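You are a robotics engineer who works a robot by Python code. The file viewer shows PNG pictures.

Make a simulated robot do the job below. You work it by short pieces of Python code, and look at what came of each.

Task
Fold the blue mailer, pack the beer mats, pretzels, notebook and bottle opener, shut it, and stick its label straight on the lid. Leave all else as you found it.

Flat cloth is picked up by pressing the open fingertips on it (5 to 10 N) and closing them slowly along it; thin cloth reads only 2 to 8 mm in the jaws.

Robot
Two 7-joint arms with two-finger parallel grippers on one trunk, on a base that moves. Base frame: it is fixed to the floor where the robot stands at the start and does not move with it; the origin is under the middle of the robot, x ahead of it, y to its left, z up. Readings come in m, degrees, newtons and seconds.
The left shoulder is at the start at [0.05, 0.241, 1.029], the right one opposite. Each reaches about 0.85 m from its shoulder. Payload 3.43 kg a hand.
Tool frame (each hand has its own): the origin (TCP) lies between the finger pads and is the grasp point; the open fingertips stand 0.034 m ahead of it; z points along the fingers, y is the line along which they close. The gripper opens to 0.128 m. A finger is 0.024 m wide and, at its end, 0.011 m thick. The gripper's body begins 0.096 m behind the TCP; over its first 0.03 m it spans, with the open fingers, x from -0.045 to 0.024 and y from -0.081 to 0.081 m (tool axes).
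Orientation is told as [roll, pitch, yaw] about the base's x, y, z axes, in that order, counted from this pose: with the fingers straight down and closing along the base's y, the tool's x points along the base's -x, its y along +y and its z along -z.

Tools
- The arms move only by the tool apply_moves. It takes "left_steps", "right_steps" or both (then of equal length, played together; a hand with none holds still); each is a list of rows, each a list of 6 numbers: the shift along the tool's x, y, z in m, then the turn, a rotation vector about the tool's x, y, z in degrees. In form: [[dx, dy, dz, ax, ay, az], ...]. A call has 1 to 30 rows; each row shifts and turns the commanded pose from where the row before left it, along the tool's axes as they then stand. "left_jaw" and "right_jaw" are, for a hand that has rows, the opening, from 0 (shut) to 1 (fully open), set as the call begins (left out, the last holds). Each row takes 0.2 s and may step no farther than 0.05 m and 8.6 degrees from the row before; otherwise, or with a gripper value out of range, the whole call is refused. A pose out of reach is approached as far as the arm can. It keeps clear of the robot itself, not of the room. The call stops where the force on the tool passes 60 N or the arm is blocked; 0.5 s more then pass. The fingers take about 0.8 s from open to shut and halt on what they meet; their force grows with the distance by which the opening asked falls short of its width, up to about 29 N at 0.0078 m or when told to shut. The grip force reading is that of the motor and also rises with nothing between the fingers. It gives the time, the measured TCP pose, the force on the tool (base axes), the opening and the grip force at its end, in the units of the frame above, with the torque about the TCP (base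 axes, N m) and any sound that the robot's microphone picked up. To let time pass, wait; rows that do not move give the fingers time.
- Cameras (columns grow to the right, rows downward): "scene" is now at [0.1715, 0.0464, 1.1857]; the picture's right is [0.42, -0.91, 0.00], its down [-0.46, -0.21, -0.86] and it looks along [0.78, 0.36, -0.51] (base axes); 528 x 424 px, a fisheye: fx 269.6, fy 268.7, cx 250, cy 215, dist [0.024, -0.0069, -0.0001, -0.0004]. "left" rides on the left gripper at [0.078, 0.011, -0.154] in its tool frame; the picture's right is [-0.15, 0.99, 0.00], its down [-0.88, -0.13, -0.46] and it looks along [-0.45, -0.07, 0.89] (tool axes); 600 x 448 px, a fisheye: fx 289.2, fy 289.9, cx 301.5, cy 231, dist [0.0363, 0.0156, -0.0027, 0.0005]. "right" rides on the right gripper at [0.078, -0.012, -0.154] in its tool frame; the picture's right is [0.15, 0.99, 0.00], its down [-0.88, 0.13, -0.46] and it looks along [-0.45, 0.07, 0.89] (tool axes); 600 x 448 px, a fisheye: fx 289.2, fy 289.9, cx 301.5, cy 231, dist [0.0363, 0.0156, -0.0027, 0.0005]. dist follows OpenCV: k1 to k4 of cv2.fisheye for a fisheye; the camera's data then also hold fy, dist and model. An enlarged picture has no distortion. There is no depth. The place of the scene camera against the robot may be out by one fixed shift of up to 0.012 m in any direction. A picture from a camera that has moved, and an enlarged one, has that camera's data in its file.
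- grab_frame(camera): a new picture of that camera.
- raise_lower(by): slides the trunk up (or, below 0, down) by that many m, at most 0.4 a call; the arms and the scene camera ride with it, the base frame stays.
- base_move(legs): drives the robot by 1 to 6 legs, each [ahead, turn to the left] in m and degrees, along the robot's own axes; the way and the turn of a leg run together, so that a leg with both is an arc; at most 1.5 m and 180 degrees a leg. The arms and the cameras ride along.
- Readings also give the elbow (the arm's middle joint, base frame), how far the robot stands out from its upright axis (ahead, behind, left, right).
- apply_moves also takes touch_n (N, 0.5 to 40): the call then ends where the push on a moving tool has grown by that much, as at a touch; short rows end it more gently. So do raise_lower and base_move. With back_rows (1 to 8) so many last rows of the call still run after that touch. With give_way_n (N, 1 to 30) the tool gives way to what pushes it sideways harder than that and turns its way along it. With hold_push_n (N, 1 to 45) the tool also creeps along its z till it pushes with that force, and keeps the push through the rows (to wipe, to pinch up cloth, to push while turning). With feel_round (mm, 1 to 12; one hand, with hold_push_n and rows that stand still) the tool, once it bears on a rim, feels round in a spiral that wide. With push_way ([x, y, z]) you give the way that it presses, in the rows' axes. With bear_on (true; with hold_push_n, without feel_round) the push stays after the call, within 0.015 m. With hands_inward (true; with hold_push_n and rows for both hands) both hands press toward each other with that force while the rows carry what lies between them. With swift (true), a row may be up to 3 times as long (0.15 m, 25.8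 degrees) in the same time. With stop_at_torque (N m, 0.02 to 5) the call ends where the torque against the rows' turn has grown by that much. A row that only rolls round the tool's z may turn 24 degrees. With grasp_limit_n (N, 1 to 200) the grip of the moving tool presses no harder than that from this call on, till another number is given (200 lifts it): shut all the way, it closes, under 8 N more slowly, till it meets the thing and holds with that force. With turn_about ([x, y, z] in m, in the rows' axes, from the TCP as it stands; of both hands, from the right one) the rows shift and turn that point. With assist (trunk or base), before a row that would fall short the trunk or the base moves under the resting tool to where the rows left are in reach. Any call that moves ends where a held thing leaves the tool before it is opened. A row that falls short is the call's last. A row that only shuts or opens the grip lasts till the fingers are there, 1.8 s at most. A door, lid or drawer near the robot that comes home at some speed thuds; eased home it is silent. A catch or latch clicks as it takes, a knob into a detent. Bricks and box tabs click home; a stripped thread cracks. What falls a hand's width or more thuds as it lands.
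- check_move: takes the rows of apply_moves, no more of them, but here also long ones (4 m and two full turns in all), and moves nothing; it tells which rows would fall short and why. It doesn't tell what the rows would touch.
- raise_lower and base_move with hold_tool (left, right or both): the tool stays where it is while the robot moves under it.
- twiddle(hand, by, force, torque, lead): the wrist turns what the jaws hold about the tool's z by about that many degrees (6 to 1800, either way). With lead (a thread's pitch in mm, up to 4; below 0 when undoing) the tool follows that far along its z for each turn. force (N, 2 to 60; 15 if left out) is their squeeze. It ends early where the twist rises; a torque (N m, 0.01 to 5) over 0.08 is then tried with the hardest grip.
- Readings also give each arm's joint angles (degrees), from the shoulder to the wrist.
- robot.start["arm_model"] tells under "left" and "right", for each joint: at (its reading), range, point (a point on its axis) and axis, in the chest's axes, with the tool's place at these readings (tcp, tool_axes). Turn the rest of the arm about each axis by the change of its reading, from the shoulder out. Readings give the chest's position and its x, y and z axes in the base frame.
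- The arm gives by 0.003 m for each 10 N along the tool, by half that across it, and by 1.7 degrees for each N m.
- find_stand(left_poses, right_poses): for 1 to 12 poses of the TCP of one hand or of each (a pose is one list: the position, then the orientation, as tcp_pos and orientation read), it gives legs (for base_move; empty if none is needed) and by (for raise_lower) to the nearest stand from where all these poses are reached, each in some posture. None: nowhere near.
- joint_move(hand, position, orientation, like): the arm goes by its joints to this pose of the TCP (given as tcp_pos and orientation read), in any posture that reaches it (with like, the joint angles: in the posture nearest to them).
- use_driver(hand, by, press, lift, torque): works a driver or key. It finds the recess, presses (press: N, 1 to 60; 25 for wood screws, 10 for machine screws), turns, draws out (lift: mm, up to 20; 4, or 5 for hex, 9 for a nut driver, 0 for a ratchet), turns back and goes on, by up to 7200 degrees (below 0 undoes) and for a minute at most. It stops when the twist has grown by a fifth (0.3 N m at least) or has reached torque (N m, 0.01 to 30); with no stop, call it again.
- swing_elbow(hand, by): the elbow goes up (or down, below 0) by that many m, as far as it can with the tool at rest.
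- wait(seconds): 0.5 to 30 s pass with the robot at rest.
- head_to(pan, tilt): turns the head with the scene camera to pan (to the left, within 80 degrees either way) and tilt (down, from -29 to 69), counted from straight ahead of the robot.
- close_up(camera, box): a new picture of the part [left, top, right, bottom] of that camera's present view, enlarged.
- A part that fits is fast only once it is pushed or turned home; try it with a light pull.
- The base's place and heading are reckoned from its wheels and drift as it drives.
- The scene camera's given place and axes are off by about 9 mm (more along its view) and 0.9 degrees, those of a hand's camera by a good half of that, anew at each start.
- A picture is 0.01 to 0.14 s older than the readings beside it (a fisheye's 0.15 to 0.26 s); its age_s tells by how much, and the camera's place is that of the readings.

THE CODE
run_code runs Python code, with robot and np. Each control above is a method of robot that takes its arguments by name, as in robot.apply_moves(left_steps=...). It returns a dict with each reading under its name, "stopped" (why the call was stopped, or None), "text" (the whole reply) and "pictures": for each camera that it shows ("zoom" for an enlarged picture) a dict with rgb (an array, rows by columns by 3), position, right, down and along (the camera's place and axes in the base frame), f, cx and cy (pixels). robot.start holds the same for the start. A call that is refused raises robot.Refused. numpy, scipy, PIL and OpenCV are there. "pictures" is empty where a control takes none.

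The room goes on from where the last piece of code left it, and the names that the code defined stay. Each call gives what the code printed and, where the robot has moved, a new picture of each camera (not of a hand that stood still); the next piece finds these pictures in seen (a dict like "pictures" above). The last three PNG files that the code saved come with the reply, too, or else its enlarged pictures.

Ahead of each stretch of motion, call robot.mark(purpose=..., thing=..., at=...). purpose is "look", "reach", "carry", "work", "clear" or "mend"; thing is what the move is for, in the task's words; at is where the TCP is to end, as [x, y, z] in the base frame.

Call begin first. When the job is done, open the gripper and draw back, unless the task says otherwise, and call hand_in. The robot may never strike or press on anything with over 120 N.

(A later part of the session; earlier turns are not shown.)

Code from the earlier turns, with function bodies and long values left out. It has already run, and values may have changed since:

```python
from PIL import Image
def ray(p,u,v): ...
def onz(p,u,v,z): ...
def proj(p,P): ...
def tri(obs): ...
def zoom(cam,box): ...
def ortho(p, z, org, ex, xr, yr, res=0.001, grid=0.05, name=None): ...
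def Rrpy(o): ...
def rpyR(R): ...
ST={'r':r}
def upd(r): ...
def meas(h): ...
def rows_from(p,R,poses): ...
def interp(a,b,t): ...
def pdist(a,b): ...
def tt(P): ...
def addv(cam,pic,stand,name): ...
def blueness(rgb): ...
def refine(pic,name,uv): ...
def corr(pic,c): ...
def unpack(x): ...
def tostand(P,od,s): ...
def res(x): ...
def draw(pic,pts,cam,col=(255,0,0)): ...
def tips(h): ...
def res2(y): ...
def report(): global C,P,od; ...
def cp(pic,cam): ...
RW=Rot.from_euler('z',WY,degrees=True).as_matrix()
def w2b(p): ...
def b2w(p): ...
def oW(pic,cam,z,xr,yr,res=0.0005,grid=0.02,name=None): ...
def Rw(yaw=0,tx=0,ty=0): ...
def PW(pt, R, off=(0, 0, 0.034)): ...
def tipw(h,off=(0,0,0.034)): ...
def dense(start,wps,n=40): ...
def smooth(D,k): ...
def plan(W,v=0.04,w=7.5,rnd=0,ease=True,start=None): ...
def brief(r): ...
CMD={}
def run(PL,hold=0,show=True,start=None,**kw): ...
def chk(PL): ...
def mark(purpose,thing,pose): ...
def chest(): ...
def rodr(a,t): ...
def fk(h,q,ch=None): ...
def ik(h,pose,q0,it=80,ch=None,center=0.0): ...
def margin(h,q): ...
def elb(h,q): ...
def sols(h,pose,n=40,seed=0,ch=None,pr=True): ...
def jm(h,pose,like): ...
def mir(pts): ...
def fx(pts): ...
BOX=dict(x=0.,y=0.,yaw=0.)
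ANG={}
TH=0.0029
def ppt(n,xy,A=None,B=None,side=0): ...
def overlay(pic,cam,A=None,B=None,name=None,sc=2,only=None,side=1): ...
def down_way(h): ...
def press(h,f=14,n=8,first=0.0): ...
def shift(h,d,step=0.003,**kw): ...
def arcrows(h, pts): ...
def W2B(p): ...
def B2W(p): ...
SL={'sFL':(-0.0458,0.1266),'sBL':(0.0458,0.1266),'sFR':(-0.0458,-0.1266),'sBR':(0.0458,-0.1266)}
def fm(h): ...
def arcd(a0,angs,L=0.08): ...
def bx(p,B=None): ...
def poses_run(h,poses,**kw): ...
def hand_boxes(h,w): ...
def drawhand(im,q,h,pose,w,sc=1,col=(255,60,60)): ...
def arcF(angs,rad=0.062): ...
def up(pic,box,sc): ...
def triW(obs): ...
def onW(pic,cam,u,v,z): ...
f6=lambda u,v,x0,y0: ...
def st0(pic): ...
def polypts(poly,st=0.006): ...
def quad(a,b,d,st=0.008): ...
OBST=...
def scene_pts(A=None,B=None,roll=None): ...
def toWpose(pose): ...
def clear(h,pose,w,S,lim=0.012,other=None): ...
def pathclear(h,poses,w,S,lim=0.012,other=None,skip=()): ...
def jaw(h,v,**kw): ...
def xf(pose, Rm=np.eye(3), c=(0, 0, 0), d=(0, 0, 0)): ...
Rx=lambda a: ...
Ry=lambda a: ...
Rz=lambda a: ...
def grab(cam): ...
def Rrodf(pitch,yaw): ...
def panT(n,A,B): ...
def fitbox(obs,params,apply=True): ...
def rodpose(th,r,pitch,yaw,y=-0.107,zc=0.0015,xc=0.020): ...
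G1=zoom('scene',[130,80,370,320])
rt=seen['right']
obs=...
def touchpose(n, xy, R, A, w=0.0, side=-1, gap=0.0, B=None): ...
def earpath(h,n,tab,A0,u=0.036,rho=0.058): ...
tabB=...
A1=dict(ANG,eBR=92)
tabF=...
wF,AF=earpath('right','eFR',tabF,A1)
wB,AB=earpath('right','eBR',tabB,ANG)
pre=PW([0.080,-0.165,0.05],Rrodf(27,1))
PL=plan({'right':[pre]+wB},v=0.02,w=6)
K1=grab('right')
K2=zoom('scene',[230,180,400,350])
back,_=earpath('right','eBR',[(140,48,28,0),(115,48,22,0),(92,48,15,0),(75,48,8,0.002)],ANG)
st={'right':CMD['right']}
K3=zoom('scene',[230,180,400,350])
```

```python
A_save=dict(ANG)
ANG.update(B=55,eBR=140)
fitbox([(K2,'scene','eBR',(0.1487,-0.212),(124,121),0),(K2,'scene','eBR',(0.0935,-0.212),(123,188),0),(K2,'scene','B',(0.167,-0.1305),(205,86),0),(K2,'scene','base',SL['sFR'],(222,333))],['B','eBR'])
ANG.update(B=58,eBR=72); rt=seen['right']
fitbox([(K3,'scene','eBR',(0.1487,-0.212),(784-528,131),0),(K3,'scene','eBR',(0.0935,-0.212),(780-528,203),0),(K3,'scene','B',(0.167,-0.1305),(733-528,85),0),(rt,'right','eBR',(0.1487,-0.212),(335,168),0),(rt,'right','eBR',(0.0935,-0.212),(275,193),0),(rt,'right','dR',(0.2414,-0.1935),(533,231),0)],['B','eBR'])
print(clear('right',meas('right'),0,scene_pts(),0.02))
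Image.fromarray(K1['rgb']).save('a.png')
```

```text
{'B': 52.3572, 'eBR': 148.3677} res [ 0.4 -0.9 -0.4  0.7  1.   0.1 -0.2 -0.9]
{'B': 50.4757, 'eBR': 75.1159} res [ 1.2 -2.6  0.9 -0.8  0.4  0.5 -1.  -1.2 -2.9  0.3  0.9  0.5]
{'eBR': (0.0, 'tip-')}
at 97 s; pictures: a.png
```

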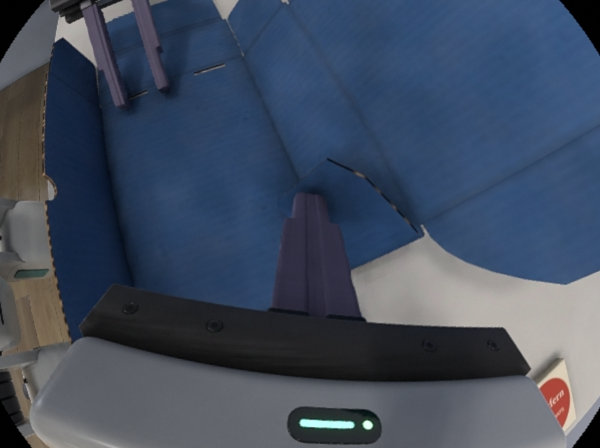

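```python
def RrodL(pitch,yaw,up=True): return RW@Rz(yaw)@RW.T@Rw(90 if up else -90,-(90-pitch),0)
def inbox(pose_fn): pass
def wallpose(wall,sy,n,dy,u,R,th,B=None):
    # tip centre in the frame of the upright wall: n inward from the wall, dy inward from the ear's crease, u up; then leaned to angle th
    B=B or BOX; sx=1 if wall=='B' else -1
    p=PW([sx*(0.0865-n),sy*(0.1295-dy),0.0015+u],R)
    p=xf(p,Ry(sx*(90-th)),(sx*0.0865,0,0.0015))
    return xf(p,Rz(B['yaw']),(0,0,0),(B['x'],B['y'],0))
Rp=Rrodf(25,0); thB=51
e0=wallpose('B',-1,0.040,-0.048,0.045,Rp,70); e1=wallpose('B',-1,0.0225,-0.035,0.042,Rp,thB); e2=wallpose('B',-1,0.0225,0.016,0.042,Rp,thB); e3=wallpose('B',-1,0.010,0.031,0.042,Rp,thB)
e4=wallpose('B',-1,0.0045,0.042,0.042,Rp,thB); e5=wallpose('B',-1,0.0045,0.042,0.042,Rp,87)
PL=plan({'right':[e0,e1,e2,e3]},v=0.02,w=7,rnd=8); chk(PL)
S=scene_pts()
for i,ps in enumerate(PL['right']): print(i,clear('right',ps,0.062 if i>1 else 0.02,S,0.008))
print(clear('right',e3,0.062,scene_pts(dict(ANG,eBR=132)),0.01)); print(clear('right',e4,0.011,scene_pts(dict(ANG,eBR=170)),0.01)); print(clear('right',e5,0.011,scene_pts(dict(ANG,eBR=170,B=87)),0.01))
chk(plan({'right':[e1,e4,e5]}))
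```

```text
12 rows: every row is in reach
0 {'eBR': (-0.0015, 'tip-')}
1 {'eBR': (0.0026, 'tip-')}
2 {}
3 {}
4 {}
5 {}
6 {}
7 {'eBR': (0.0072, 'tip-')}
8 {'eBR': (-0.0041, 'tip-'), 'table': (0.0077, 'body')}
9 {'B': (0.0065, 'tip+'), 'eBR': (-0.0042, 'tip-'), 'table': (0.0077, 'body')}
10 {'eBR': (-0.0096, 'finger-'), 'table': (0.0037, 'body')}
11 {'eBR': (-0.0093, 'finger-'), 'table': (-0.0002, 'body')}
{'eBR': (0.001, 'tip-'), 'table': (-0.0002, 'body')}
{'B': (-0.0012, 'finger+'), 'lid': (0.0066, 'finger+'), 'eBR': (-0.0011, 'finger+'), 'dR': (0.0055, 'finger+'), 'table': (-0.0036, 'body')}
{'B': (-0.0005, 'tip+'), 'lid': (0.0067, 'finger+'), 'eBR': (-0.0005, 'finger+'), 'dR': (0.0056, 'finger+')}
14 rows: every row is in reach
at 97 s; pictures: scene
```

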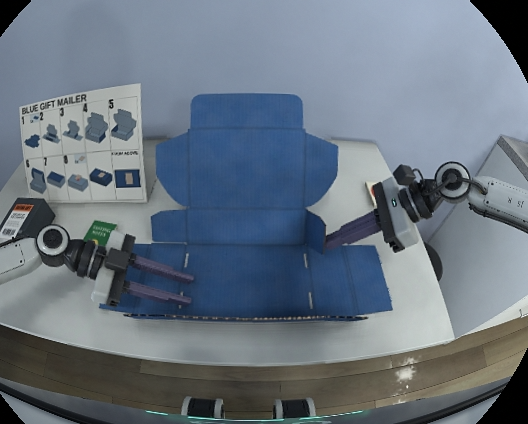

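```python
def hand_boxes(h,w):
    cy=0.011 if h=='left' else -0.012; B=[]
    for s in(1,-1):
        for nm,z0,z1,t,hx in(('tip',0,0.034,0.011,0.012),('finger',-0.07,0,0.017,0.012),('mount',-0.096,-0.07,0.019,0.014)):
            B.append((nm+('+' if s>0 else '-'),np.array([0,s*(w/2+t/2),(z0+z1)/2]),np.array([hx,t/2,(z1-z0)/2])))
    B.append(('body',np.array([0,0,-0.121]),np.array([0.024,0.082,0.025])))
    B.append(('bump',np.array([-0.034,0,-0.121]),np.array([0.011,0.025,0.025])))
    B.append(('wrist',np.array([0,0,-0.215]),np.array([0.04,0.04,0.065])))
    B.append(('cam',np.array([0.086,cy,-0.168]),np.array([0.022,0.022,0.022])))
    return B
e1=wallpose('B',-1,0.0225,-0.035,0.044,Rp,thB); e2=wallpose('B',-1,0.0225,0.016,0.044,Rp,thB+1); e3=wallpose('B',-1,0.012,0.031,0.044,Rp,57)
e4=wallpose('B',-1,0.0045,0.042,0.044,Rp,62); e5=wallpose('B',-1,0.0045,0.042,0.044,Rp,87)
e0=wallpose('B',-1,0.048,-0.052,0.045,Rrodf(36,4),70)
PL=plan({'right':[e0,e1,e2,e3]},v=0.02,w=7,rnd=8); pathclear('right',PL['right'],0.062,S,skip=('eBR',))
mark('reach','blue mailer',e3)
r=run(PL,right_jaw=0.062/0.128); K1=grab('right')
mark('work','blue mailer',e5)
r=run({'right':[interp(e3,e4,0.5),e4]},hold=4,right_jaw=0.010/0.128,grasp_limit_n=12); K2=grab('right')
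Image.fromarray(np.hstack([K1['rgb'],K2['rgb']])).save('a.png')
```

```text
right clearance: {'B': (0.0057, 'tip+', 8), 'dR': (0.0116, 'finger+', 10)}
t=99.8 stopped=None
 left tip [-0.1017  0.1066  0.0126] z-axis [ 0.01 -0.84 -0.55] F [-0.8 -0.3 27.5] w 0.0358 grip 0.1 q [39.8, 66.2, -72.3, 106.9, 126.1, -42.2, -86.2]
 right tip [ 0.0269 -0.1011  0.0439] z-axis [-0.23  0.91 -0.35] F [-0.1 -0.1  0.7] w 0.0626 grip 0.2 q [65.8, 32.1, -93.7, 46.5, -22.4, 80.5, -78.6]
  | right joints allow a turn about the tool's z of: [270.0, -100.0]
t=102.1 stopped=None
 left tip [-0.1017  0.1066  0.0126] z-axis [ 0.01 -0.84 -0.55] F [ 0.9 -0.4 25.6] w 0.0358 grip 0.0 q [39.8, 66.2, -72.3, 106.9, 126.1, -42.2, -86.2]
 right tip [ 0.0345 -0.0902  0.0415] z-axis [-0.2   0.91 -0.37] F [ 0.3 -0.4  0.8] w 0.0238 grip 0.5 q [65.6, 32.9, -92.6, 50.2, -23.8, 75.6, -81.5]
  | right joints allow a turn about the tool's z of: [270.0, -100.0]
at 102 s; pictures: scene, right, a.png
```

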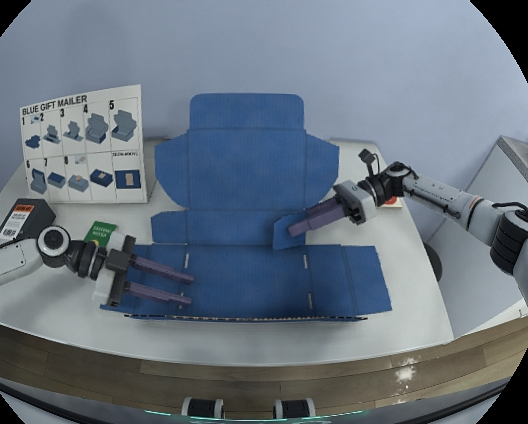

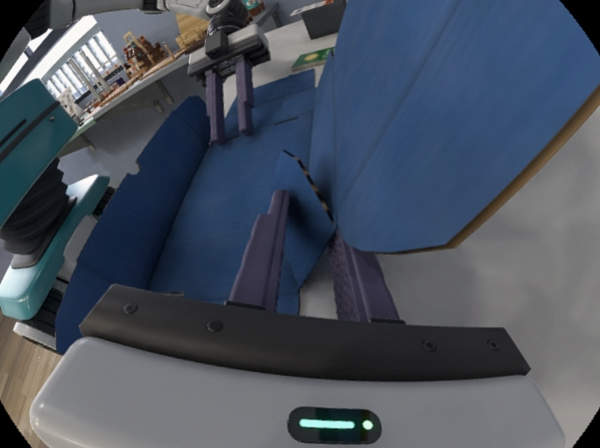

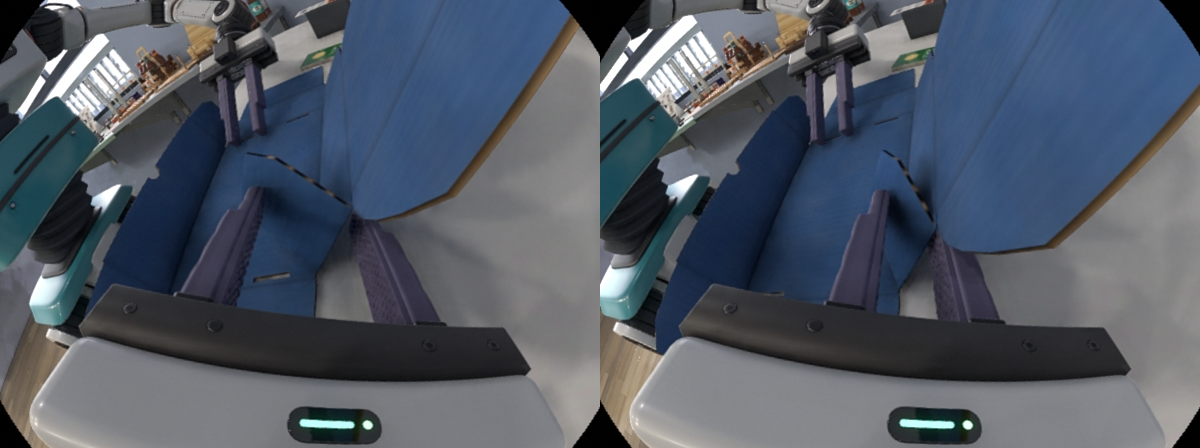

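```python
wps=[wallpose('B',-1,0.0045,0.042,0.044,Rp,th) for th in (70,78,87)]
r=run(plan({'right':wps},v=0.012,w=5),hold=2,right_jaw=0.010/0.128,grasp_limit_n=200); fm('right')
```

```text
t=104.2 stopped=None
 left tip [-0.1017  0.1066  0.0126] z-axis [ 0.01 -0.84 -0.55] F [ 0.5 -0.3 25.8] w 0.0358 grip 0.1 q [40.0, 66.5, -72.3, 107.2, 126.0, -42.3, -85.9]
 right tip [ 0.0151 -0.0867  0.0467] z-axis [-0.02  0.9  -0.43] F [ 0.3  0.5 -1.6] w 0.0104 grip 0.4 q [64.4, 47.3, -91.4, 77.9, -28.7, 53.0, -97.0]
  | right joints allow a turn about the tool's z of: [300.0, -80.0]
right F [ 0.3313  0.5479 -1.6   ] M [-0.0395  0.0494  0.05  ]
at 104 s; pictures: scene, right
```

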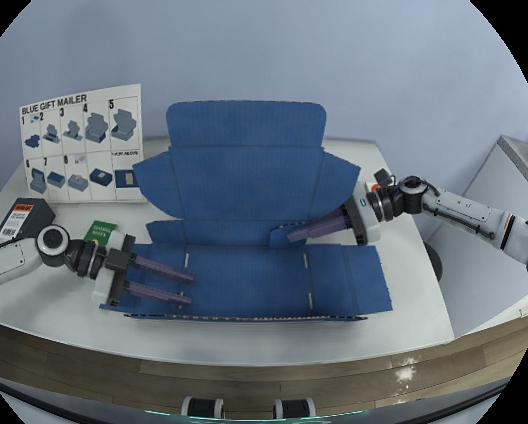

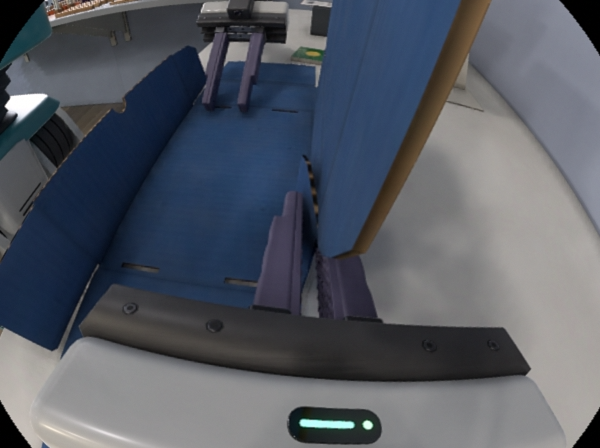

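```python
ANG.update(B=85,eBR=170)
Rg=RrodL(30,0,up=False)
gB=wallpose('B',1,0.0,0.022,0.048,Rg,86); gBp=wallpose('B',1,0.0,-0.075,0.104,Rg,86)
a1=PW([-0.095,0.125,0.05],Rw(-90,-56,0)); a2=PW([-0.05,0.20,0.105],Rg)
PL=plan({'left':[a1,a2,gBp,gB]},v=0.03,rnd=10); chk(PL); pathclear('left',PL['left'],0.036,scene_pts())
mark('reach','blue mailer',gB)
PL=plan({'left':[a1,a2,gBp]},v=0.03,rnd=10); r=run(PL)
G1=zoom('scene',[90,170,410,350]); a=overlay(G1,'scene',name='a.png')
```

```text
12 rows: every row is in reach
left clearance: {'dL': (0.0035, 'bump', 11)}
t=106.5 stopped=None
 left tip [0.0242 0.2001 0.0945] z-axis [-0.04 -0.85 -0.52] F [-0.2 -0.5 -0.8] w 0.0358 grip 0.0 q [55.7, 57.6, -64.9, 74.0, 134.2, -75.4, -87.3]
 right tip [ 0.0167 -0.0878  0.0468] z-axis [-0.02  0.91 -0.42] F [-0.3  0.4 -0.2] w 0.0105 grip 1.2 q [64.2, 47.2, -91.3, 77.5, -28.6, 53.3, -97.2]
  | left joints allow a turn about the tool's z of: [90.0, -270.0]
at 106 s; pictures: scene, left, a.png
```

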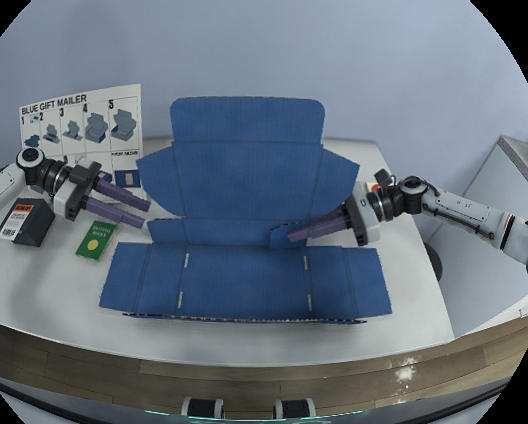

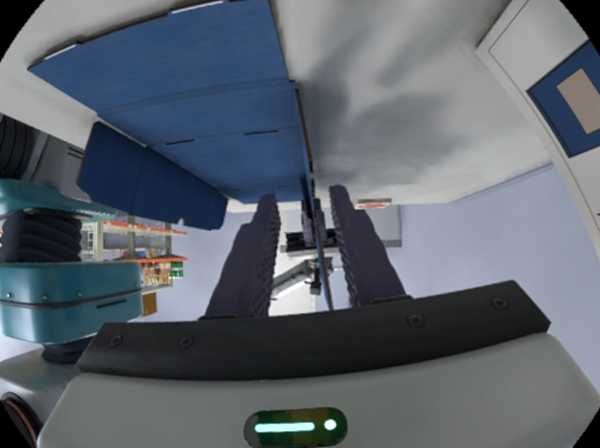

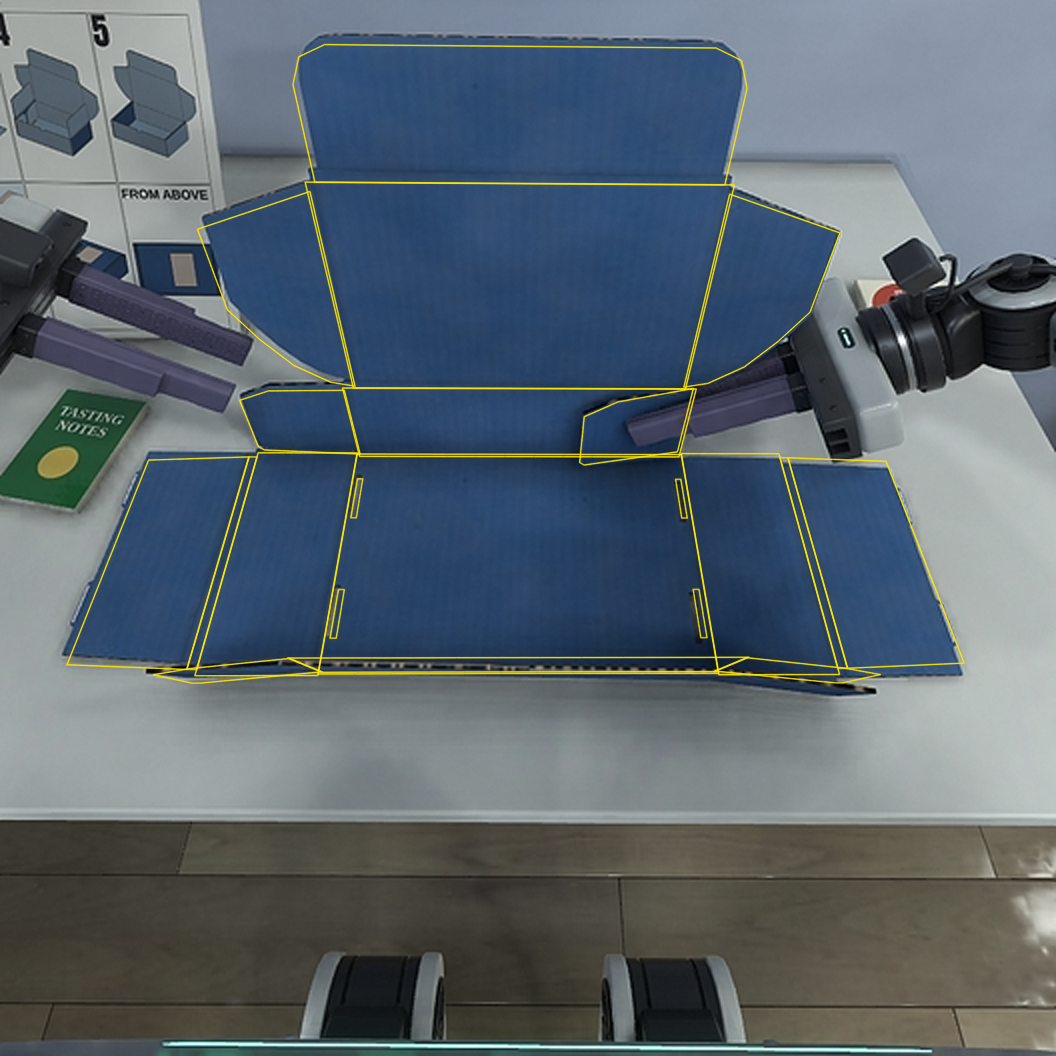

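```python
lf=seen['left']
obs=[(G1,'scene','iL',(-0.0803,0.2993),(31.5,327)),(G1,'scene','iL',(0.0803,0.2993),(74,226)),(G1,'scene','iR',(-0.0803,-0.2993),(481,337)),(G1,'scene','iR',(0.0803,-0.2993),(443,234)),(G1,'scene','dL',(0.304,0.1935),(101,108),0),(G1,'scene','dR',(0.304,-0.1935),(420,115),0),(G1,'scene','eBL',(0.1487,0.212),(120.5,196),0),
(lf,'left','base',SL['sFL'],(179,142)),(lf,'left','base',SL['sBL'],(261,132)),(lf,'left','eBL',(0.1487,0.212),(310,165),0),(G1,'scene','eFR',(-0.1487,-0.212),(437,345),0),(G1,'scene','eFL',(-0.1487,0.212),(74,336),0)]
fitbox(obs,['x','y','yaw','B','F','eBL'])
gB=wallpose('B',1,0.0,0.022,0.048,Rg,84); gBp=wallpose('B',1,0.0,-0.06,0.096,Rg,83)
PL=plan({'left':[gBp,gB]},v=0.025,rnd=10); pathclear('left',PL['left'],0.036,scene_pts(),0.018)
```

```text
{'x': -0.0708, 'y': 0.001, 'yaw': -1.4644, 'B': 83.2976, 'F': 76.7609, 'eBL': -0.3788} res [ 0.3  0.2  0.9  0.4 -0.2  0.3  0.9  0.4  0.5  0.7 -1.   0.3 -0.6  1.8  1.4  1.5  1.   2.  -0.  -4.2  0.5 -0.2 -1.2 -0.1]
left clearance: {'eBL': (0.0153, 'finger+', 5), 'dL': (0.0035, 'bump', 5), 'B': (0.0156, 'tip+', 5), 'lid': (0.0176, 'tip+', 5)}
at 106 s; pictures: none, as the robot has not moved
```

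```python
mark('reach','blue mailer',gB); r=run(PL,show=False); r=jaw('left',0.0); brief(r)
ANG.update(B=84)
o1=wallpose('B',-1,0.016,0.030,0.044,Rp,85); o2=wallpose('B',-1,0.0225,-0.002,0.044,Rp,85); o3=wallpose('B',-1,0.030,-0.04,0.046,Rp,86)
mark('clear','blue mailer',o3)
r=run({'right':[meas('right')]+plan({'right':[o1,o2,o3]},v=0.018,w=6,rnd=8)['right']},right_jaw=0.062/0.128)
K3=zoom('scene',[230,180,400,350])
```

```text
t=108.9 stopped=None
 left tip [0.0236 0.1097 0.0496] z-axis [-0.08 -0.86 -0.5 ] F [0.5 0.2 0.5] w 0.0024 grip 29.1 q [53.7, 48.1, -68.6, 75.3, 130.9, -66.0, -83.5]
 right tip [ 0.0165 -0.0877  0.0466] z-axis [-0.03  0.9  -0.43] F [-0.2  0.5  0.5] w 0.0101 grip 0.1 q [64.4, 47.3, -91.3, 77.8, -28.6, 53.2, -97.0]
  | left joints allow a turn about the tool's z of: [90.0, -270.0]
t=112.6 stopped=None
 left tip [0.0235 0.1097 0.0497] z-axis [-0.08 -0.86 -0.5 ] F [ 0.7 -0.1  0. ] w 0.0024 grip 29.0 q [53.7, 48.0, -68.6, 75.3, 130.9, -66.0, -83.5]
 right tip [-0.0169 -0.1691  0.0493] z-axis [-0.    0.91 -0.42] F [-0.3 -0.6  0.2] w 0.0622 grip 0.0 q [60.7, 59.5, -88.6, 81.6, -27.1, 59.3, -101.9]
  | right joints allow a turn about the tool's z of: [300.0, -80.0]
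at 113 s; pictures: scene, right, left, 163_zoom.png
```

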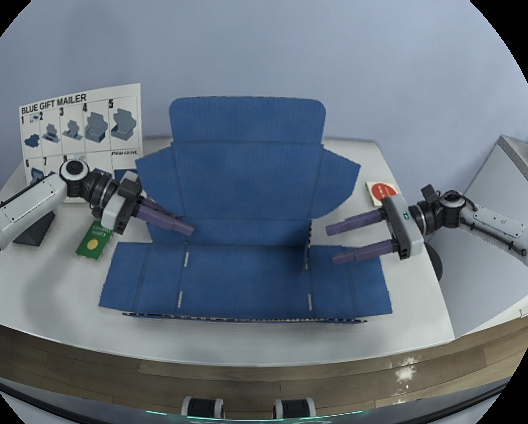

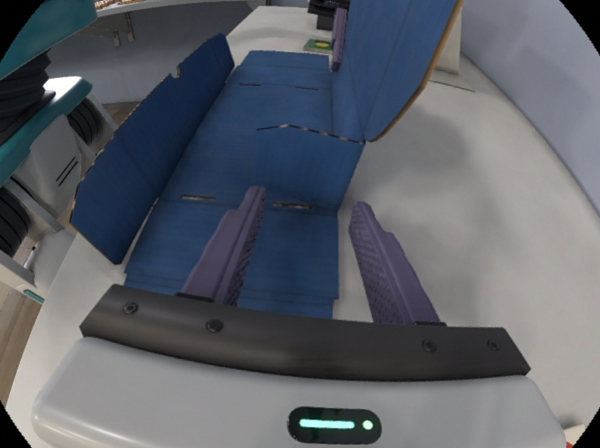

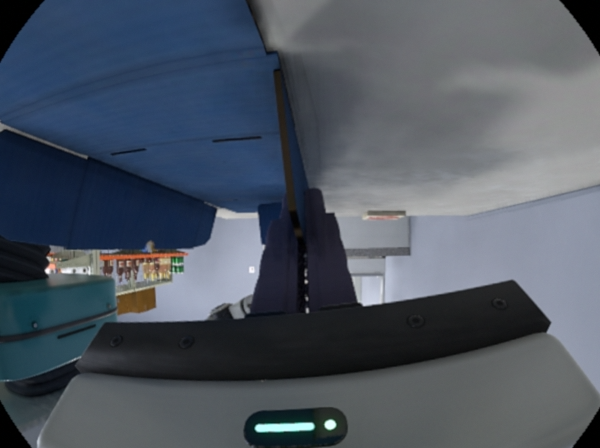

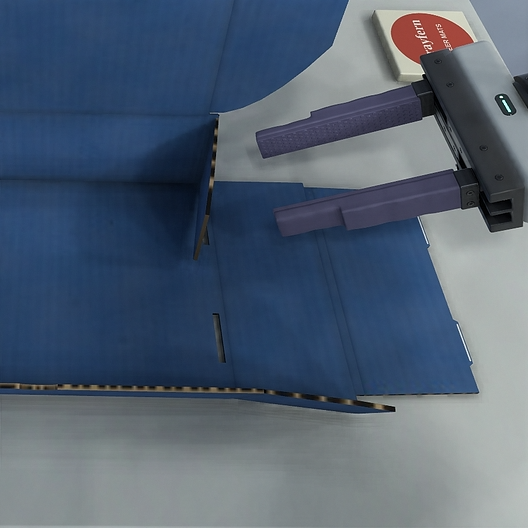

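```python
ANG.update(eBR=98)
fitbox([(K3,'scene','eBR',(0.0935,-0.212),(195,259),0),(K3,'scene','eBR',(0.1487,-0.212),(207,216),0),(K3,'scene','base',SL['sFR'],refine(K3,'s',(219,337))),(K3,'scene','iR',(-0.0803,-0.2993),(479,393)),(K3,'scene','eFR',(-0.1487,-0.212),(395,409),0),(K3,'scene','B',(0.167,-0.1305),(217,114),0),(K3,'scene','F',(-0.1662,-0.1305),(263,391),0),(seen['left'],'left','base',SL['sBL'],(237,139.5))],['x','y','yaw','eBR','B','F','eFR'])
def earsweep(wall,sy,R,pitch,th,w,phs,rho=0.052,u=0.040):
    out=[]
    for ph,gap in phs:
        t=np.radians(ph); d=np.array([np.sin(t),-np.cos(t)]); o=np.array([-np.cos(t),-np.sin(t)])   # (n,dy): along the ear, its outer normal
        sup=0.0055*abs(o[0])+0.012*np.sin(np.radians(pitch))*abs(o[1]); c=rho*d+o*(0.0015+sup+gap)
        out.append(wallpose(wall,sy,c[0]-(w/2+0.0055),c[1],u,R,th))
    return out
Rq=Rrodf(45,0); w=0.062; phs=[(-6,0.018),(5,0.004),(30,0),(55,0),(80,0),(105,0),(128,0)]
sw=earsweep('F',-1,Rq,45,80,w,phs)
for (ph,g),ps in zip(phs,sw): print(ph,np.round(toWpose(ps)[0],3),clear('right',ps,w,scene_pts(dict(ANG,eFR=ph)),0.008))
f4=wallpose('F',-1,0.0095,0.039,0.040,Rq,88); print(clear('right',f4,0.022,scene_pts(dict(ANG,eFR=158,F=88)),0.01))
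m1=PW([-0.07,-0.225,0.055],Rrodf(33,0)); m2=PW([-0.17,-0.243,0.05],xf((np.zeros(3),Rrodf(42,0)),Ry(-6))[1]); m3=xf(sw[0],d=(0.0,-0.03,0.005))
PL=plan({'right':[m1,m2,m3]+sw},v=0.025,w=7,rnd=10); chk(PL); pathclear('right',PL['right'][:11],w,scene_pts())
```

```text
{'x': -0.071, 'y': 0.0013, 'yaw': -1.3019, 'eBR': 101.262, 'B': 83.1098, 'F': 75.7942, 'eFR': -5.2582} res [ 0.   1.3 -0.  -1.3 -0.3  0.2 -1.3 -0.4 -0.9  0.1  0.9  1.   1.3 -0.1  0.1  0.7]
-6 [-0.24  -0.197  0.053] {'eFR': (0.005, 'finger+')}
5 [-0.216 -0.202  0.057] {'eFR': (-0.0032, 'finger+')}
30 [-0.193 -0.2    0.061] {'eFR': (-0.0012, 'tip+')}
55 [-0.174 -0.189  0.064] {'eFR': (0.0008, 'tip+')}
80 [-0.16  -0.17   0.067] {'eFR': (0.001, 'tip+')}
105 [-0.156 -0.148  0.067] {'eFR': (0.0023, 'tip+')}
128 [-0.16  -0.127  0.067] {'eFR': (0.0039, 'tip+')}
{'F': (0.0, 'tip-'), 'eFR': (0.0, 'finger-')}
18 rows: every row is in reach
right clearance: {'eFR': (-0.0014, 'tip+', 9)}
at 113 s; pictures: scene
```

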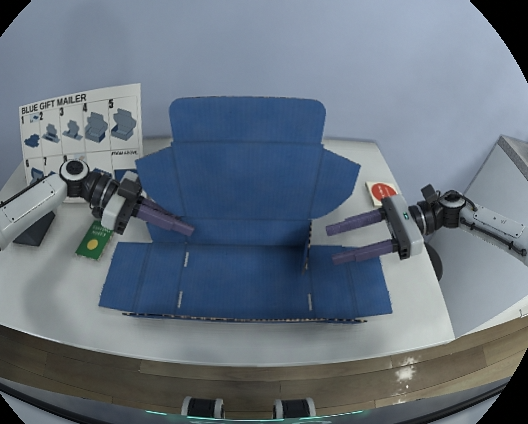

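```python
phs=[(-6,0.022),(5,0.004),(30,0),(55,0),(80,0),(105,0),(128,0)]; sw=earsweep('F',-1,Rq,45,79,w,phs); m3=xf(sw[0],d=(0.0,-0.035,0.005))
PL=plan({'right':[m1,m2,m3]+sw},v=0.025,w=7,rnd=8); S=scene_pts()
print([clear('right',ps,w,S,0.012).get('eFR') for ps in PL['right'][:12]])
f4=wallpose('F',-1,0.011,0.039,0.040,Rq,88)
mark('work','blue mailer',f4); r=run(PL,show=False)
r=run({'right':[interp(sw[-1],f4,0.5),f4]},hold=3,right_jaw=0.0248/0.128); K2=zoom('scene',[230,210,400,380])
o1=wallpose('F',-1,0.016,0.028,0.040,Rq,84); o2=wallpose('F',-1,0.021,0.0,0.040,Rq,82); o3=wallpose('F',-1,0.030,-0.045,0.046,Rq,84)
mark('clear','blue mailer',o3)
r=run({'right':[meas('right')]+plan({'right':[o1,o2,o3]},v=0.018,w=6,rnd=8)['right']},right_jaw=0.068/0.128)
K3=zoom('scene',[230,210,400,380]); Image.fromarray(np.hstack([K2['rgb'],K3['rgb']])).save('a.png')
```

```text
[None, None, None, None, None, None, None, None, None, (0.0045, 'tip+'), (0.008, 'tip+'), None]
t=118.0 stopped=None
 left tip [0.0227 0.1099 0.0502] z-axis [-0.07 -0.86 -0.5 ] F [1.  1.2 0.2] w 0.0024 grip 29.1 q [53.5, 48.0, -68.6, 75.3, 130.9, -65.7, -83.5]
 right tip [-0.1509 -0.0878  0.0442] z-axis [ 0.04  0.71 -0.71] F [-0.6 -1.  -1.2] w 0.0227 grip 1.5 q [62.5, 68.2, -92.6, 129.0, -88.1, 35.8, -43.2]
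  | right joints allow a turn about the tool's z of: [210.0, -130.0]
t=120.6 stopped=None
 left tip [0.0223 0.1096 0.0501] z-axis [-0.07 -0.86 -0.5 ] F [-0.3  0.4  0.6] w 0.0024 grip 29.3 q [53.6, 47.9, -68.7, 75.2, 130.9, -65.9, -83.5]
 right tip [-0.1367 -0.1722  0.051 ] z-axis [ 0.09  0.71 -0.7 ] F [-0.   0.3 -0.6] w 0.0679 grip 0.2 q [59.9, 81.8, -88.6, 125.2, -68.1, 38.5, -71.7]
  | right joints allow a turn about the tool's z of: [240.0, -100.0]
at 121 s; pictures: scene, right, a.png
```

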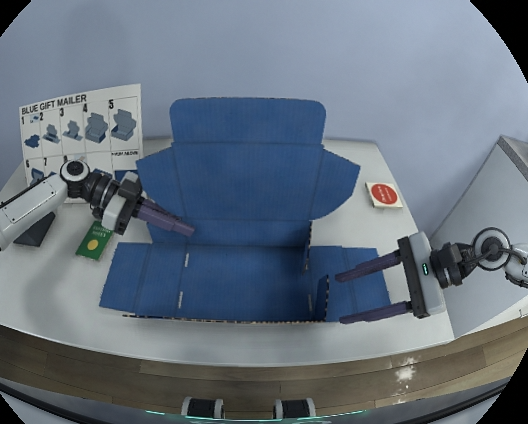

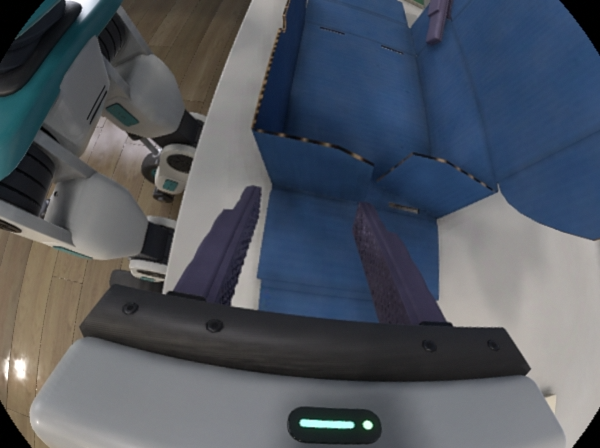

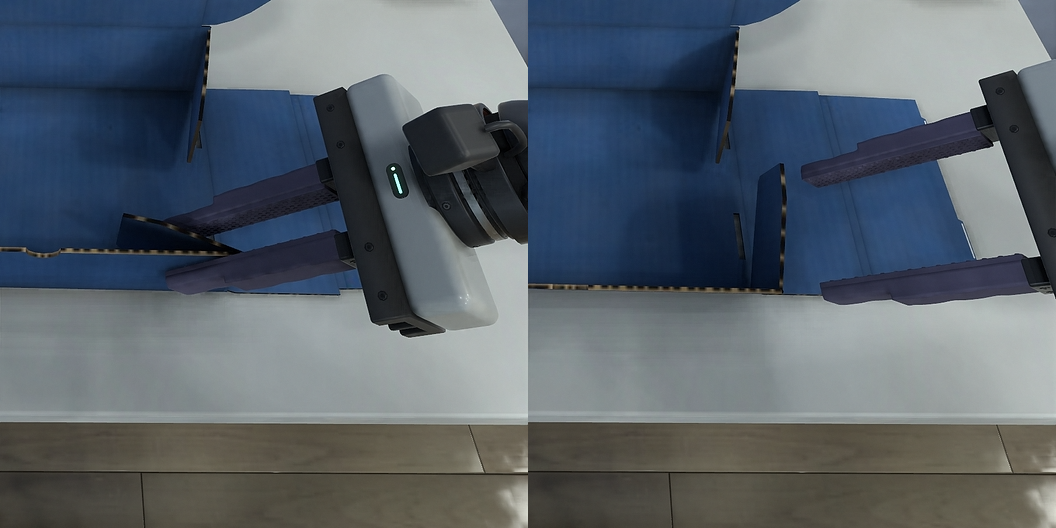

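```python
ANG.update(eFR=85); rt=seen['right']
fitbox([(K3,'scene','eFR',(-0.1487,-0.212),(782-528,165),0),(K3,'scene','F',(-0.1662,-0.1305),(783-528,291),0),(K3,'scene','eBR',(0.0935,-0.212),(718-528,162),0),(K3,'scene','base',SL['sFR'],(740-528,236)),(K3,'scene','iR',(0.0803,-0.2993),(915-528,100)),(K3,'scene','B',(0.167,-0.1305),(737-528,27),0),(rt,'right','eFR',(-0.1487,-0.212),(375,165),0),(rt,'right','F',(-0.1662,-0.1305),(253,130),0),(rt,'right','eBR',(0.1487,-0.212),(374,180),0),(seen['scene'],'scene','iL',(-0.0803,0.2993),(98.5,305.5))],['x','y','yaw','eFR','F','eBR','B'])
a=overlay(rt,'right',name='a.png',side=0)
print(ppt('eFR',(-0.1605,-0.187),side=0),ppt('eFR',(-0.0895,-0.208),side=0),ppt('eBR',(0.1605,-0.187),side=0),bx([0,-0.1325,0]))
```

```text
{'x': -0.0658, 'y': -0.0004, 'yaw': -1.1621, 'eFR': 79.1181, 'F': 70.006, 'eBR': 93.4038, 'B': 98.4689} res [  5.2  -4.    0.8  -0.6   9.1  11.   -0.6  -7.2  -2.4  -5.6   5.2  16.2   0.8  -5.    1.   -5.   13.  -11.1   1.6  -0.5]
[-0.1274 -0.1396  0.0903] [-0.0838 -0.1444  0.0306] [-0.0496 -0.1269  0.0662] [-0.0685 -0.1329  0.    ]
at 121 s; pictures: a.png
```

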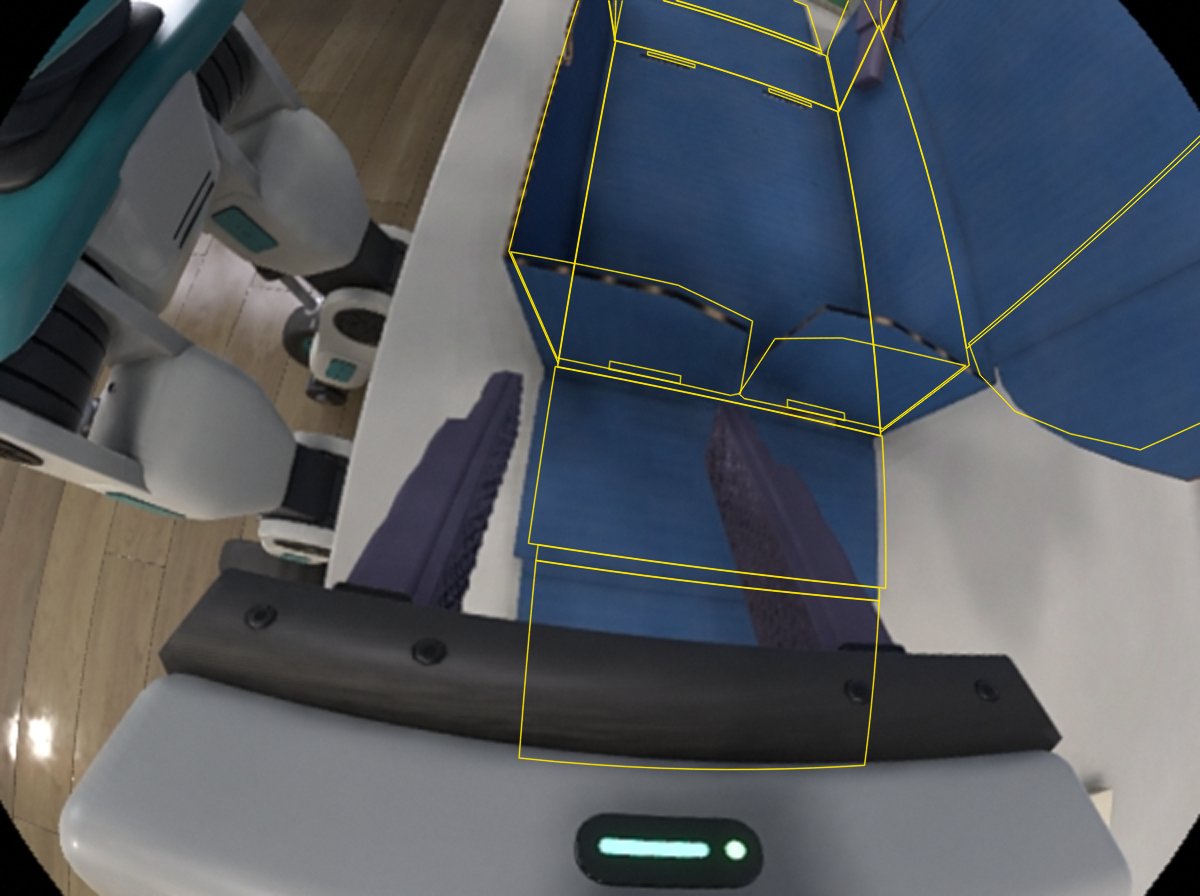

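```python
fitbox([(K3,'scene','eFR',(-0.1487,-0.212),(782-528,165),0),(K3,'scene','F',(-0.1662,-0.1305),(783-528,291),0),(K3,'scene','eBR',(0.0935,-0.212),(718-528,162),0),(K3,'scene','base',SL['sFR'],(740-528,236)),(K3,'scene','iR',(0.0803,-0.2993),(915-528,100)),(K3,'scene','B',(0.167,-0.1305),(737-528,27),0),(rt,'right','eFR',(-0.1487,-0.212),(375,165),0),(rt,'right','F',(-0.1662,-0.1305),(253,130),0),(rt,'right','eBR',(0.1487,-0.212),(414,153),0),(seen['scene'],'scene','iL',(-0.0803,0.2993),(98.5,305.5))],['x','y','yaw','eFR','F','eBR','B'])
a=overlay(rt,'right',name='a.png',side=0)
print(ppt('eFR',(-0.1605,-0.187),side=0),ppt('eFR',(-0.0895,-0.208),side=0),ppt('eBR',(0.1605,-0.187),side=0),bx([0,-0.1325,0]))
```

```text
{'x': -0.0709, 'y': -0.0006, 'yaw': -1.1067, 'eFR': 79.8016, 'F': 73.6124, 'eBR': 100.2537, 'B': 82.9779} res [ 2.8 -2.3  2.1 -1.2  2.5  0.8  0.7 -0.9 -0.5 -1.1  2.6 -0.4 -0.7 -3.   0.8 -6.  -0.4 -3.5  1.1  1.8]
[-0.1266 -0.1393  0.0884] [-0.0869 -0.1438  0.0261] [-0.0338 -0.1206  0.0818] [-0.0734 -0.1331  0.    ]
at 121 s; pictures: a.png
```

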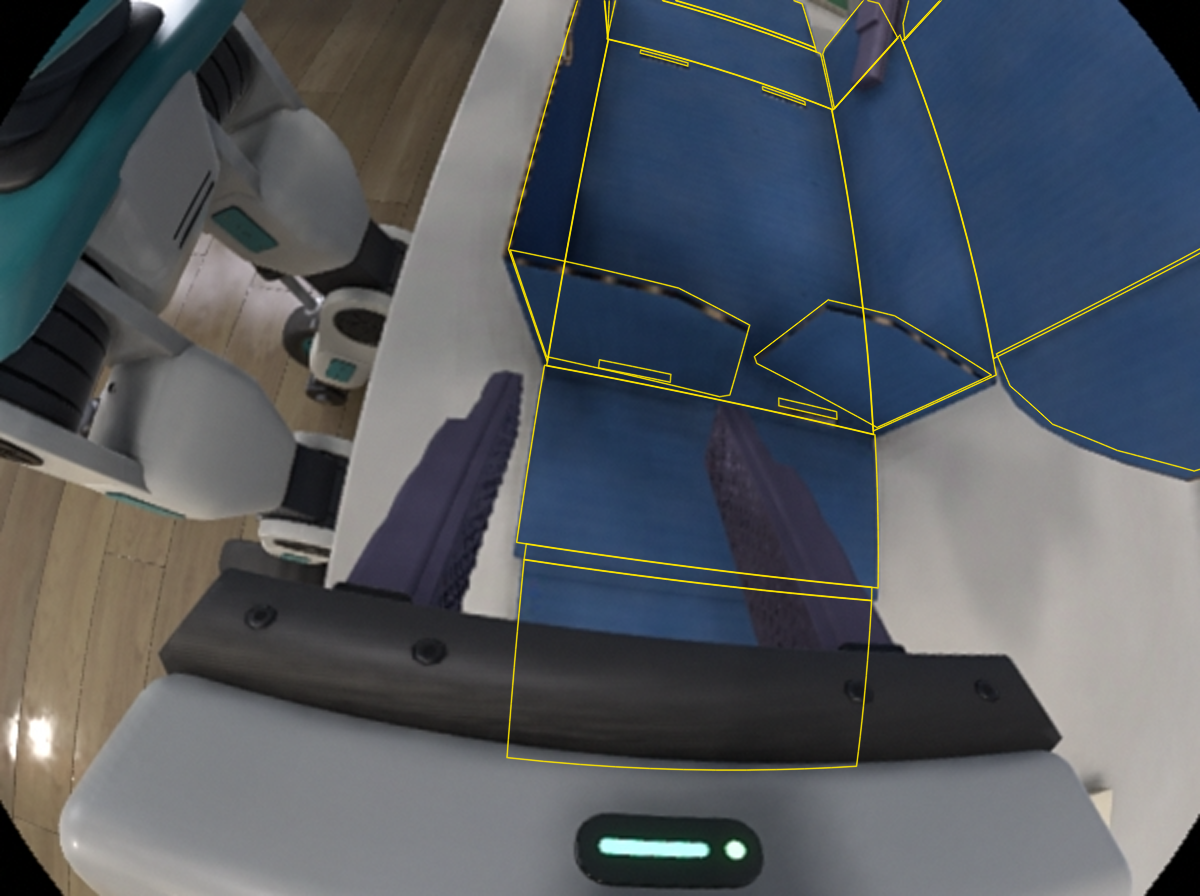

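```python
BOX.update(x=-0.0712,y=0.0003,yaw=-1.2)
def bpose(pt,R,off=(0,0,0.034),B=None):
    B=B or BOX; return xf(PW(pt,R,off),Rz(B['yaw']),(0,0,0),(B['x'],B['y'],0))
B0=dict(x=0,y=0,yaw=0,roll=0,pitch=0,z=0)
def Rside(sy,pitch): return Rw(0,-sy*(90-pitch),0)
def sidepose(sy,A,rflat,pitch,w,x=0.0,gap=0.0,B=None):
    # the inner finger's tip on the outer face of the inner wall panel
    S='L' if sy>0 else 'R'; R=Rside(sy,pitch); Rl=RW.T@R
    Rp_,t=panT('i'+S,A,B0); c=Rp_@np.array([x,sy*rflat,0])+t; nn=-Rp_[:,2]
    sup=0.0055*abs(Rl[:,1]@nn); tipc=c+nn*(TH/2+sup+gap)
    return bpose(tipc,R,(0,-sy*(w/2+0.0055),0.034),B)
def Aside(sy,A,phi,psi):
    S='L' if sy>0 else 'R'; A=dict(A); A['o'+S]=phi; A['t'+S]=psi/2; A['i'+S]=psi/2; return A
A0=dict(ANG,B=88); sy=-1
ins0=bpose([0,-0.325,0.016],Rside(sy,35)); ins1=bpose([0,-0.272,0.014],Rside(sy,35))
t1=[(18,0.270,35,0.008),(32,0.265,36,0.002),(46,0.26,38,0),(60,0.255,40,0),(74,0.25,42,0),(84,0.248,44,0),(90,0.248,45,0)]
p1=[sidepose(sy,Aside(sy,A0,ph,0),r_,pt,0,gap=g) for ph,r_,pt,g in t1]
for (ph,*_),ps in zip(t1,p1): print(ph,clear('right',ps,0,scene_pts(Aside(sy,A0,ph,0)),0.008))
t2=[(8,0.268,48),(30,0.27,58),(52,0.27,70),(74,0.27,82),(95,0.27,89),(115,0.27,90)]
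p2=[sidepose(sy,Aside(sy,A0,90,ps),r_,pt,0.07) for ps,r_,pt in t2]
for (psi,*_),ps in zip(t2,p2): print(psi,np.round(toWpose(ps)[0],3),clear('right',ps,0.07,scene_pts(Aside(sy,dict(A0,eFR=90),90,psi)),0.008))
p3=[bpose([0,-0.119,0.042],Rside(sy,90)),bpose([0,-0.127,0.02],Rside(sy,90))]
v1=PW([-0.11,-0.26,0.075],interp(meas('right'),ins0,0.45)[1]); v2=PW([-0.08,-0.325,0.05],interp(meas('right'),ins0,0.9)[1])
PL=plan({'right':[v1,v2,ins0]},v=0.03,rnd=10); chk(PL); pathclear('right',PL['right'],0.068,scene_pts()); pathclear('right',PL['right'],0.0,scene_pts())
chk(plan({'right':[v1,v2,ins0,ins1]+p1+p2+p3},v=0.04,w=8))
```

```text
18 {'iR': (-0.0014, 'tip+')}
32 {'iR': (-0.0023, 'finger+')}
46 {'iR': (-0.0007, 'finger+')}
60 {'iR': (0.0001, 'tip+')}
74 {'iR': (0.0007, 'tip+')}
84 {'iR': (0.0, 'tip+')}
90 {'iR': (0.0001, 'tip+')}
8 [-0.075 -0.183  0.135] {'iR': (0.0015, 'tip+')}
30 [-0.075 -0.161  0.141] {'iR': (0.0001, 'tip+')}
52 [-0.074 -0.141  0.139] {'iR': (0.0, 'tip+')}
74 [-0.074 -0.125  0.131] {'iR': (0.0, 'tip+')}
95 [-0.074 -0.118  0.117] {'iR': (0.0005, 'tip+')}
115 [-0.074 -0.12   0.102] {'iR': (0.0008, 'tip+')}
13 rows: right hand would fall short: row 12, 13 (row 12: joint 7 at its end (1 is at the shoulder); short by 0.008 m and 3.0 degrees; another posture of the arm reaches the last pose; with assist the robot looks for a place from which the rows are in reach)
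right clearance: {'table': (-0.0209, 'tip-', 12)}
right clearance: {'table': (0.007, 'tip-', 12)}
25 rows: right hand would fall short: row 11 (row 11: joint 7 at its end (1 is at the shoulder); short by 0.013 m and 4.0 degrees; another posture of the arm reaches the last pose; with assist the robot looks for a place from which the rows are in reach)
at 121 s; pictures: scene
```

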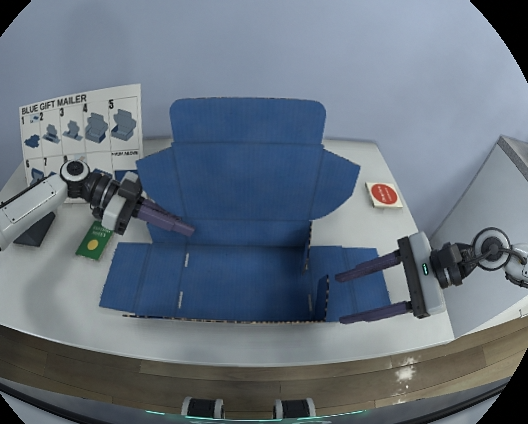

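```python
def Rside(sy,pitch,roll=0): return Rw(roll,-sy*(90-pitch),0)
def closedpose(sy,A,rflat,pitch,roll,x=0.0,gap=0.0,B=None):
    S='L' if sy>0 else 'R'; R=Rside(sy,pitch,roll); Rl=RW.T@R
    Rp_,t=panT('i'+S,A,B0); c=Rp_@np.array([x,sy*rflat,0])+t; nn=-Rp_[:,2]
    sup=0.011*abs(Rl[:,1]@nn)+0.012*abs(Rl[:,0]@nn)
    return bpose(c+nn*(TH/2+sup+gap),R,B=B)
def track(h,poses,q=None,pr=True):
    q=np.array(ST['r'][h+'_joint angles'] if q is None else q,float); out=[]
    for ps in poses:
        q,e=ik(h,ps,q); out.append((np.round(q),round(e,4),np.round(elb(h,q),2)))
    if pr:
        for o in out: print(*o)
    return out
ins0=bpose([0,-0.325,0.018],Rside(sy,28,-82)); ins1=bpose([0,-0.268,0.017],Rside(sy,28,-76))
t1=[(17,0.268,29,-68,0.006),(31,0.264,32,-55,0.002),(45,0.26,35,-42,0),(59,0.255,38,-28,0),(73,0.25,42,-14,0),(83,0.248,45,-4,0),(90,0.248,47,0,0)]
p1=[closedpose(sy,Aside(sy,A0,ph,0),r_,pt,ro,gap=g) for ph,r_,pt,ro,g in t1]
for (ph,*_),ps in zip(t1,p1): print(ph,clear('right',ps,0,scene_pts(Aside(sy,A0,ph,0)),0.008))
v1=PW([-0.115,-0.25,0.065],interp(meas('right'),ins0,0.4)[1]); v2=PW([-0.082,-0.325,0.045],interp(meas('right'),ins0,0.85)[1])
PL=plan({'right':[v1,v2,ins0]},v=0.03,rnd=10); chk(PL); pathclear('right',PL['right'][:3],0.068,scene_pts()); pathclear('right',PL['right'],0.0,scene_pts())
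chk(plan({'right':[v1,v2,ins0,ins1]+p1+p2+p3},v=0.04,w=8)); o=track('right',[v1,v2,ins0,ins1]+p1+p2+p3)
gL0=meas('left'); cB=bx([0.0865,0,0.0015]); gL1=xf(gL0,Rz(BOX['yaw'])@Ry(-5)@Rz(-BOX['yaw']),cB); gL2=xf(gL1,Rx(-6),(0,0.21,0))
print(clear('left',gL2,0.003,dict(OBST),0.03))
```

```text
17 {'iR': (-0.0025, 'finger+'), 'table': (0.0063, 'tip-')}
31 {'iR': (-0.0013, 'finger+')}
45 {'iR': (0.0011, 'tip+')}
59 {'iR': (0.0009, 'tip+')}
73 {'iR': (0.0008, 'tip+')}
83 {'iR': (0.001, 'tip+')}
90 {'iR': (0.0008, 'tip+')}
8 rows: every row is in reach
right clearance: {}
right clearance: {'table': (0.0062, 'tip-', 7)}
25 rows: every row is in reach
[  58.   86.  -86.  108.  -41.   53. -103.] 0.0 [-0.39 -0.55  0.36]
[  56.   77.  -86.   79.  -27.   72. -123.] 0.0001 [-0.35 -0.54  0.33]
[  53.   72.  -87.   71.  -24.   75. -129.] 0.0 [-0.33 -0.53  0.31]
[  52.   72.  -87.   81.  -26.   65. -131.] 0.0001 [-0.33 -0.53  0.31]
[  52.   72.  -86.   83.  -28.   65. -137.] 0.0 [-0.33 -0.54  0.32]
[  56.   76.  -84.   92.  -33.   62. -140.] 0.0 [-0.34 -0.54  0.33]
[  60.   78.  -82.   99.  -40.   59. -143.] 0.0 [-0.35 -0.54  0.34]
[  63.   77.  -80.  106.  -47.   57. -145.] 0.0 [-0.34 -0.54  0.35]
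[  66.   74.  -80.  111.  -56.   56. -146.] 0.0 [-0.33 -0.54  0.34]
[  68.   71.  -79.  115.  -62.   56. -147.] 0.0 [-0.31 -0.53  0.34]
[  70.   69.  -80.  116.  -67.   56. -144.] 0.0 [-0.3  -0.53  0.34]
[  69.   71.  -80.  115.  -66.   57. -147.] 0.0 [-0.31 -0.53  0.34]
[  76.   64.  -82.  119.  -78.   64. -130.] 0.0 [-0.27 -0.52  0.35]
[  82.   53.  -85.  119.  -86.   73. -115.] 0.0 [-0.22 -0.48  0.36]
[  86.   42.  -89.  116.  -91.   82. -105.] 0.0 [-0.18 -0.44  0.37]
[  87.   35.  -92.  114.  -94.   87. -101.] 0.0 [-0.16 -0.41  0.37]
[  85.   35.  -93.  113.  -96.   86. -101.] 0.0 [-0.16 -0.41  0.36]
[  83.   34.  -95.  112.  -99.   84. -101.] 0.0 [-0.16 -0.41  0.35]
[  81.   35.  -97.  112. -102.   82. -102.] 0.0 [-0.16 -0.41  0.34]
{'note': (0.0271, 'cam')}
at 121 s; pictures: scene
```

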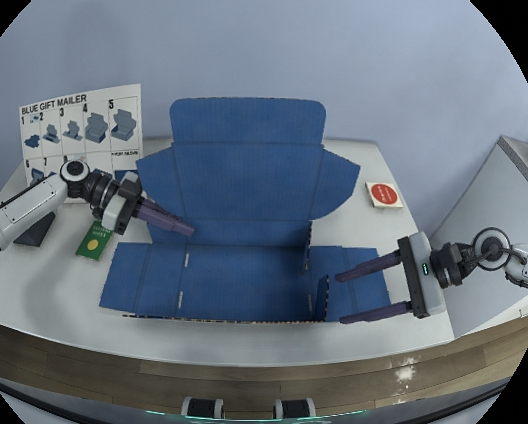

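```python
mark('reach','blue mailer',ins0)
PL=plan({'right':[v1,v2,ins0],'left':[gL0,gL1,gL2]},v=0.025,w=4.5,rnd=8); r=run(PL,right_jaw=0.0)
ANG['B']=88
K1=zoom('right',[130,20,480,260])
```

```text
t=123.0 stopped=None
 left tip [0.0184 0.1152 0.0572] z-axis [-0.03 -0.91 -0.42] F [0.3 0.1 0.1] w 0.0024 grip 29.0 q [48.1, 50.2, -64.0, 76.5, 135.6, -64.8, -92.5]
 right tip [-0.0798 -0.3224  0.0177] z-axis [ 0.02  0.88 -0.47] F [-0.5 -0.1 -0.1] w 0.0000 grip 23.0 q [53.2, 72.4, -87.8, 72.2, -23.8, 74.2, -129.0]
  | left joints allow a turn about the tool's z of: [80.0, -280.0]
  | right joints allow a turn about the tool's z of: [310.0, -40.0]
at 123 s; pictures: scene, right, left, 180_zoom.png
```

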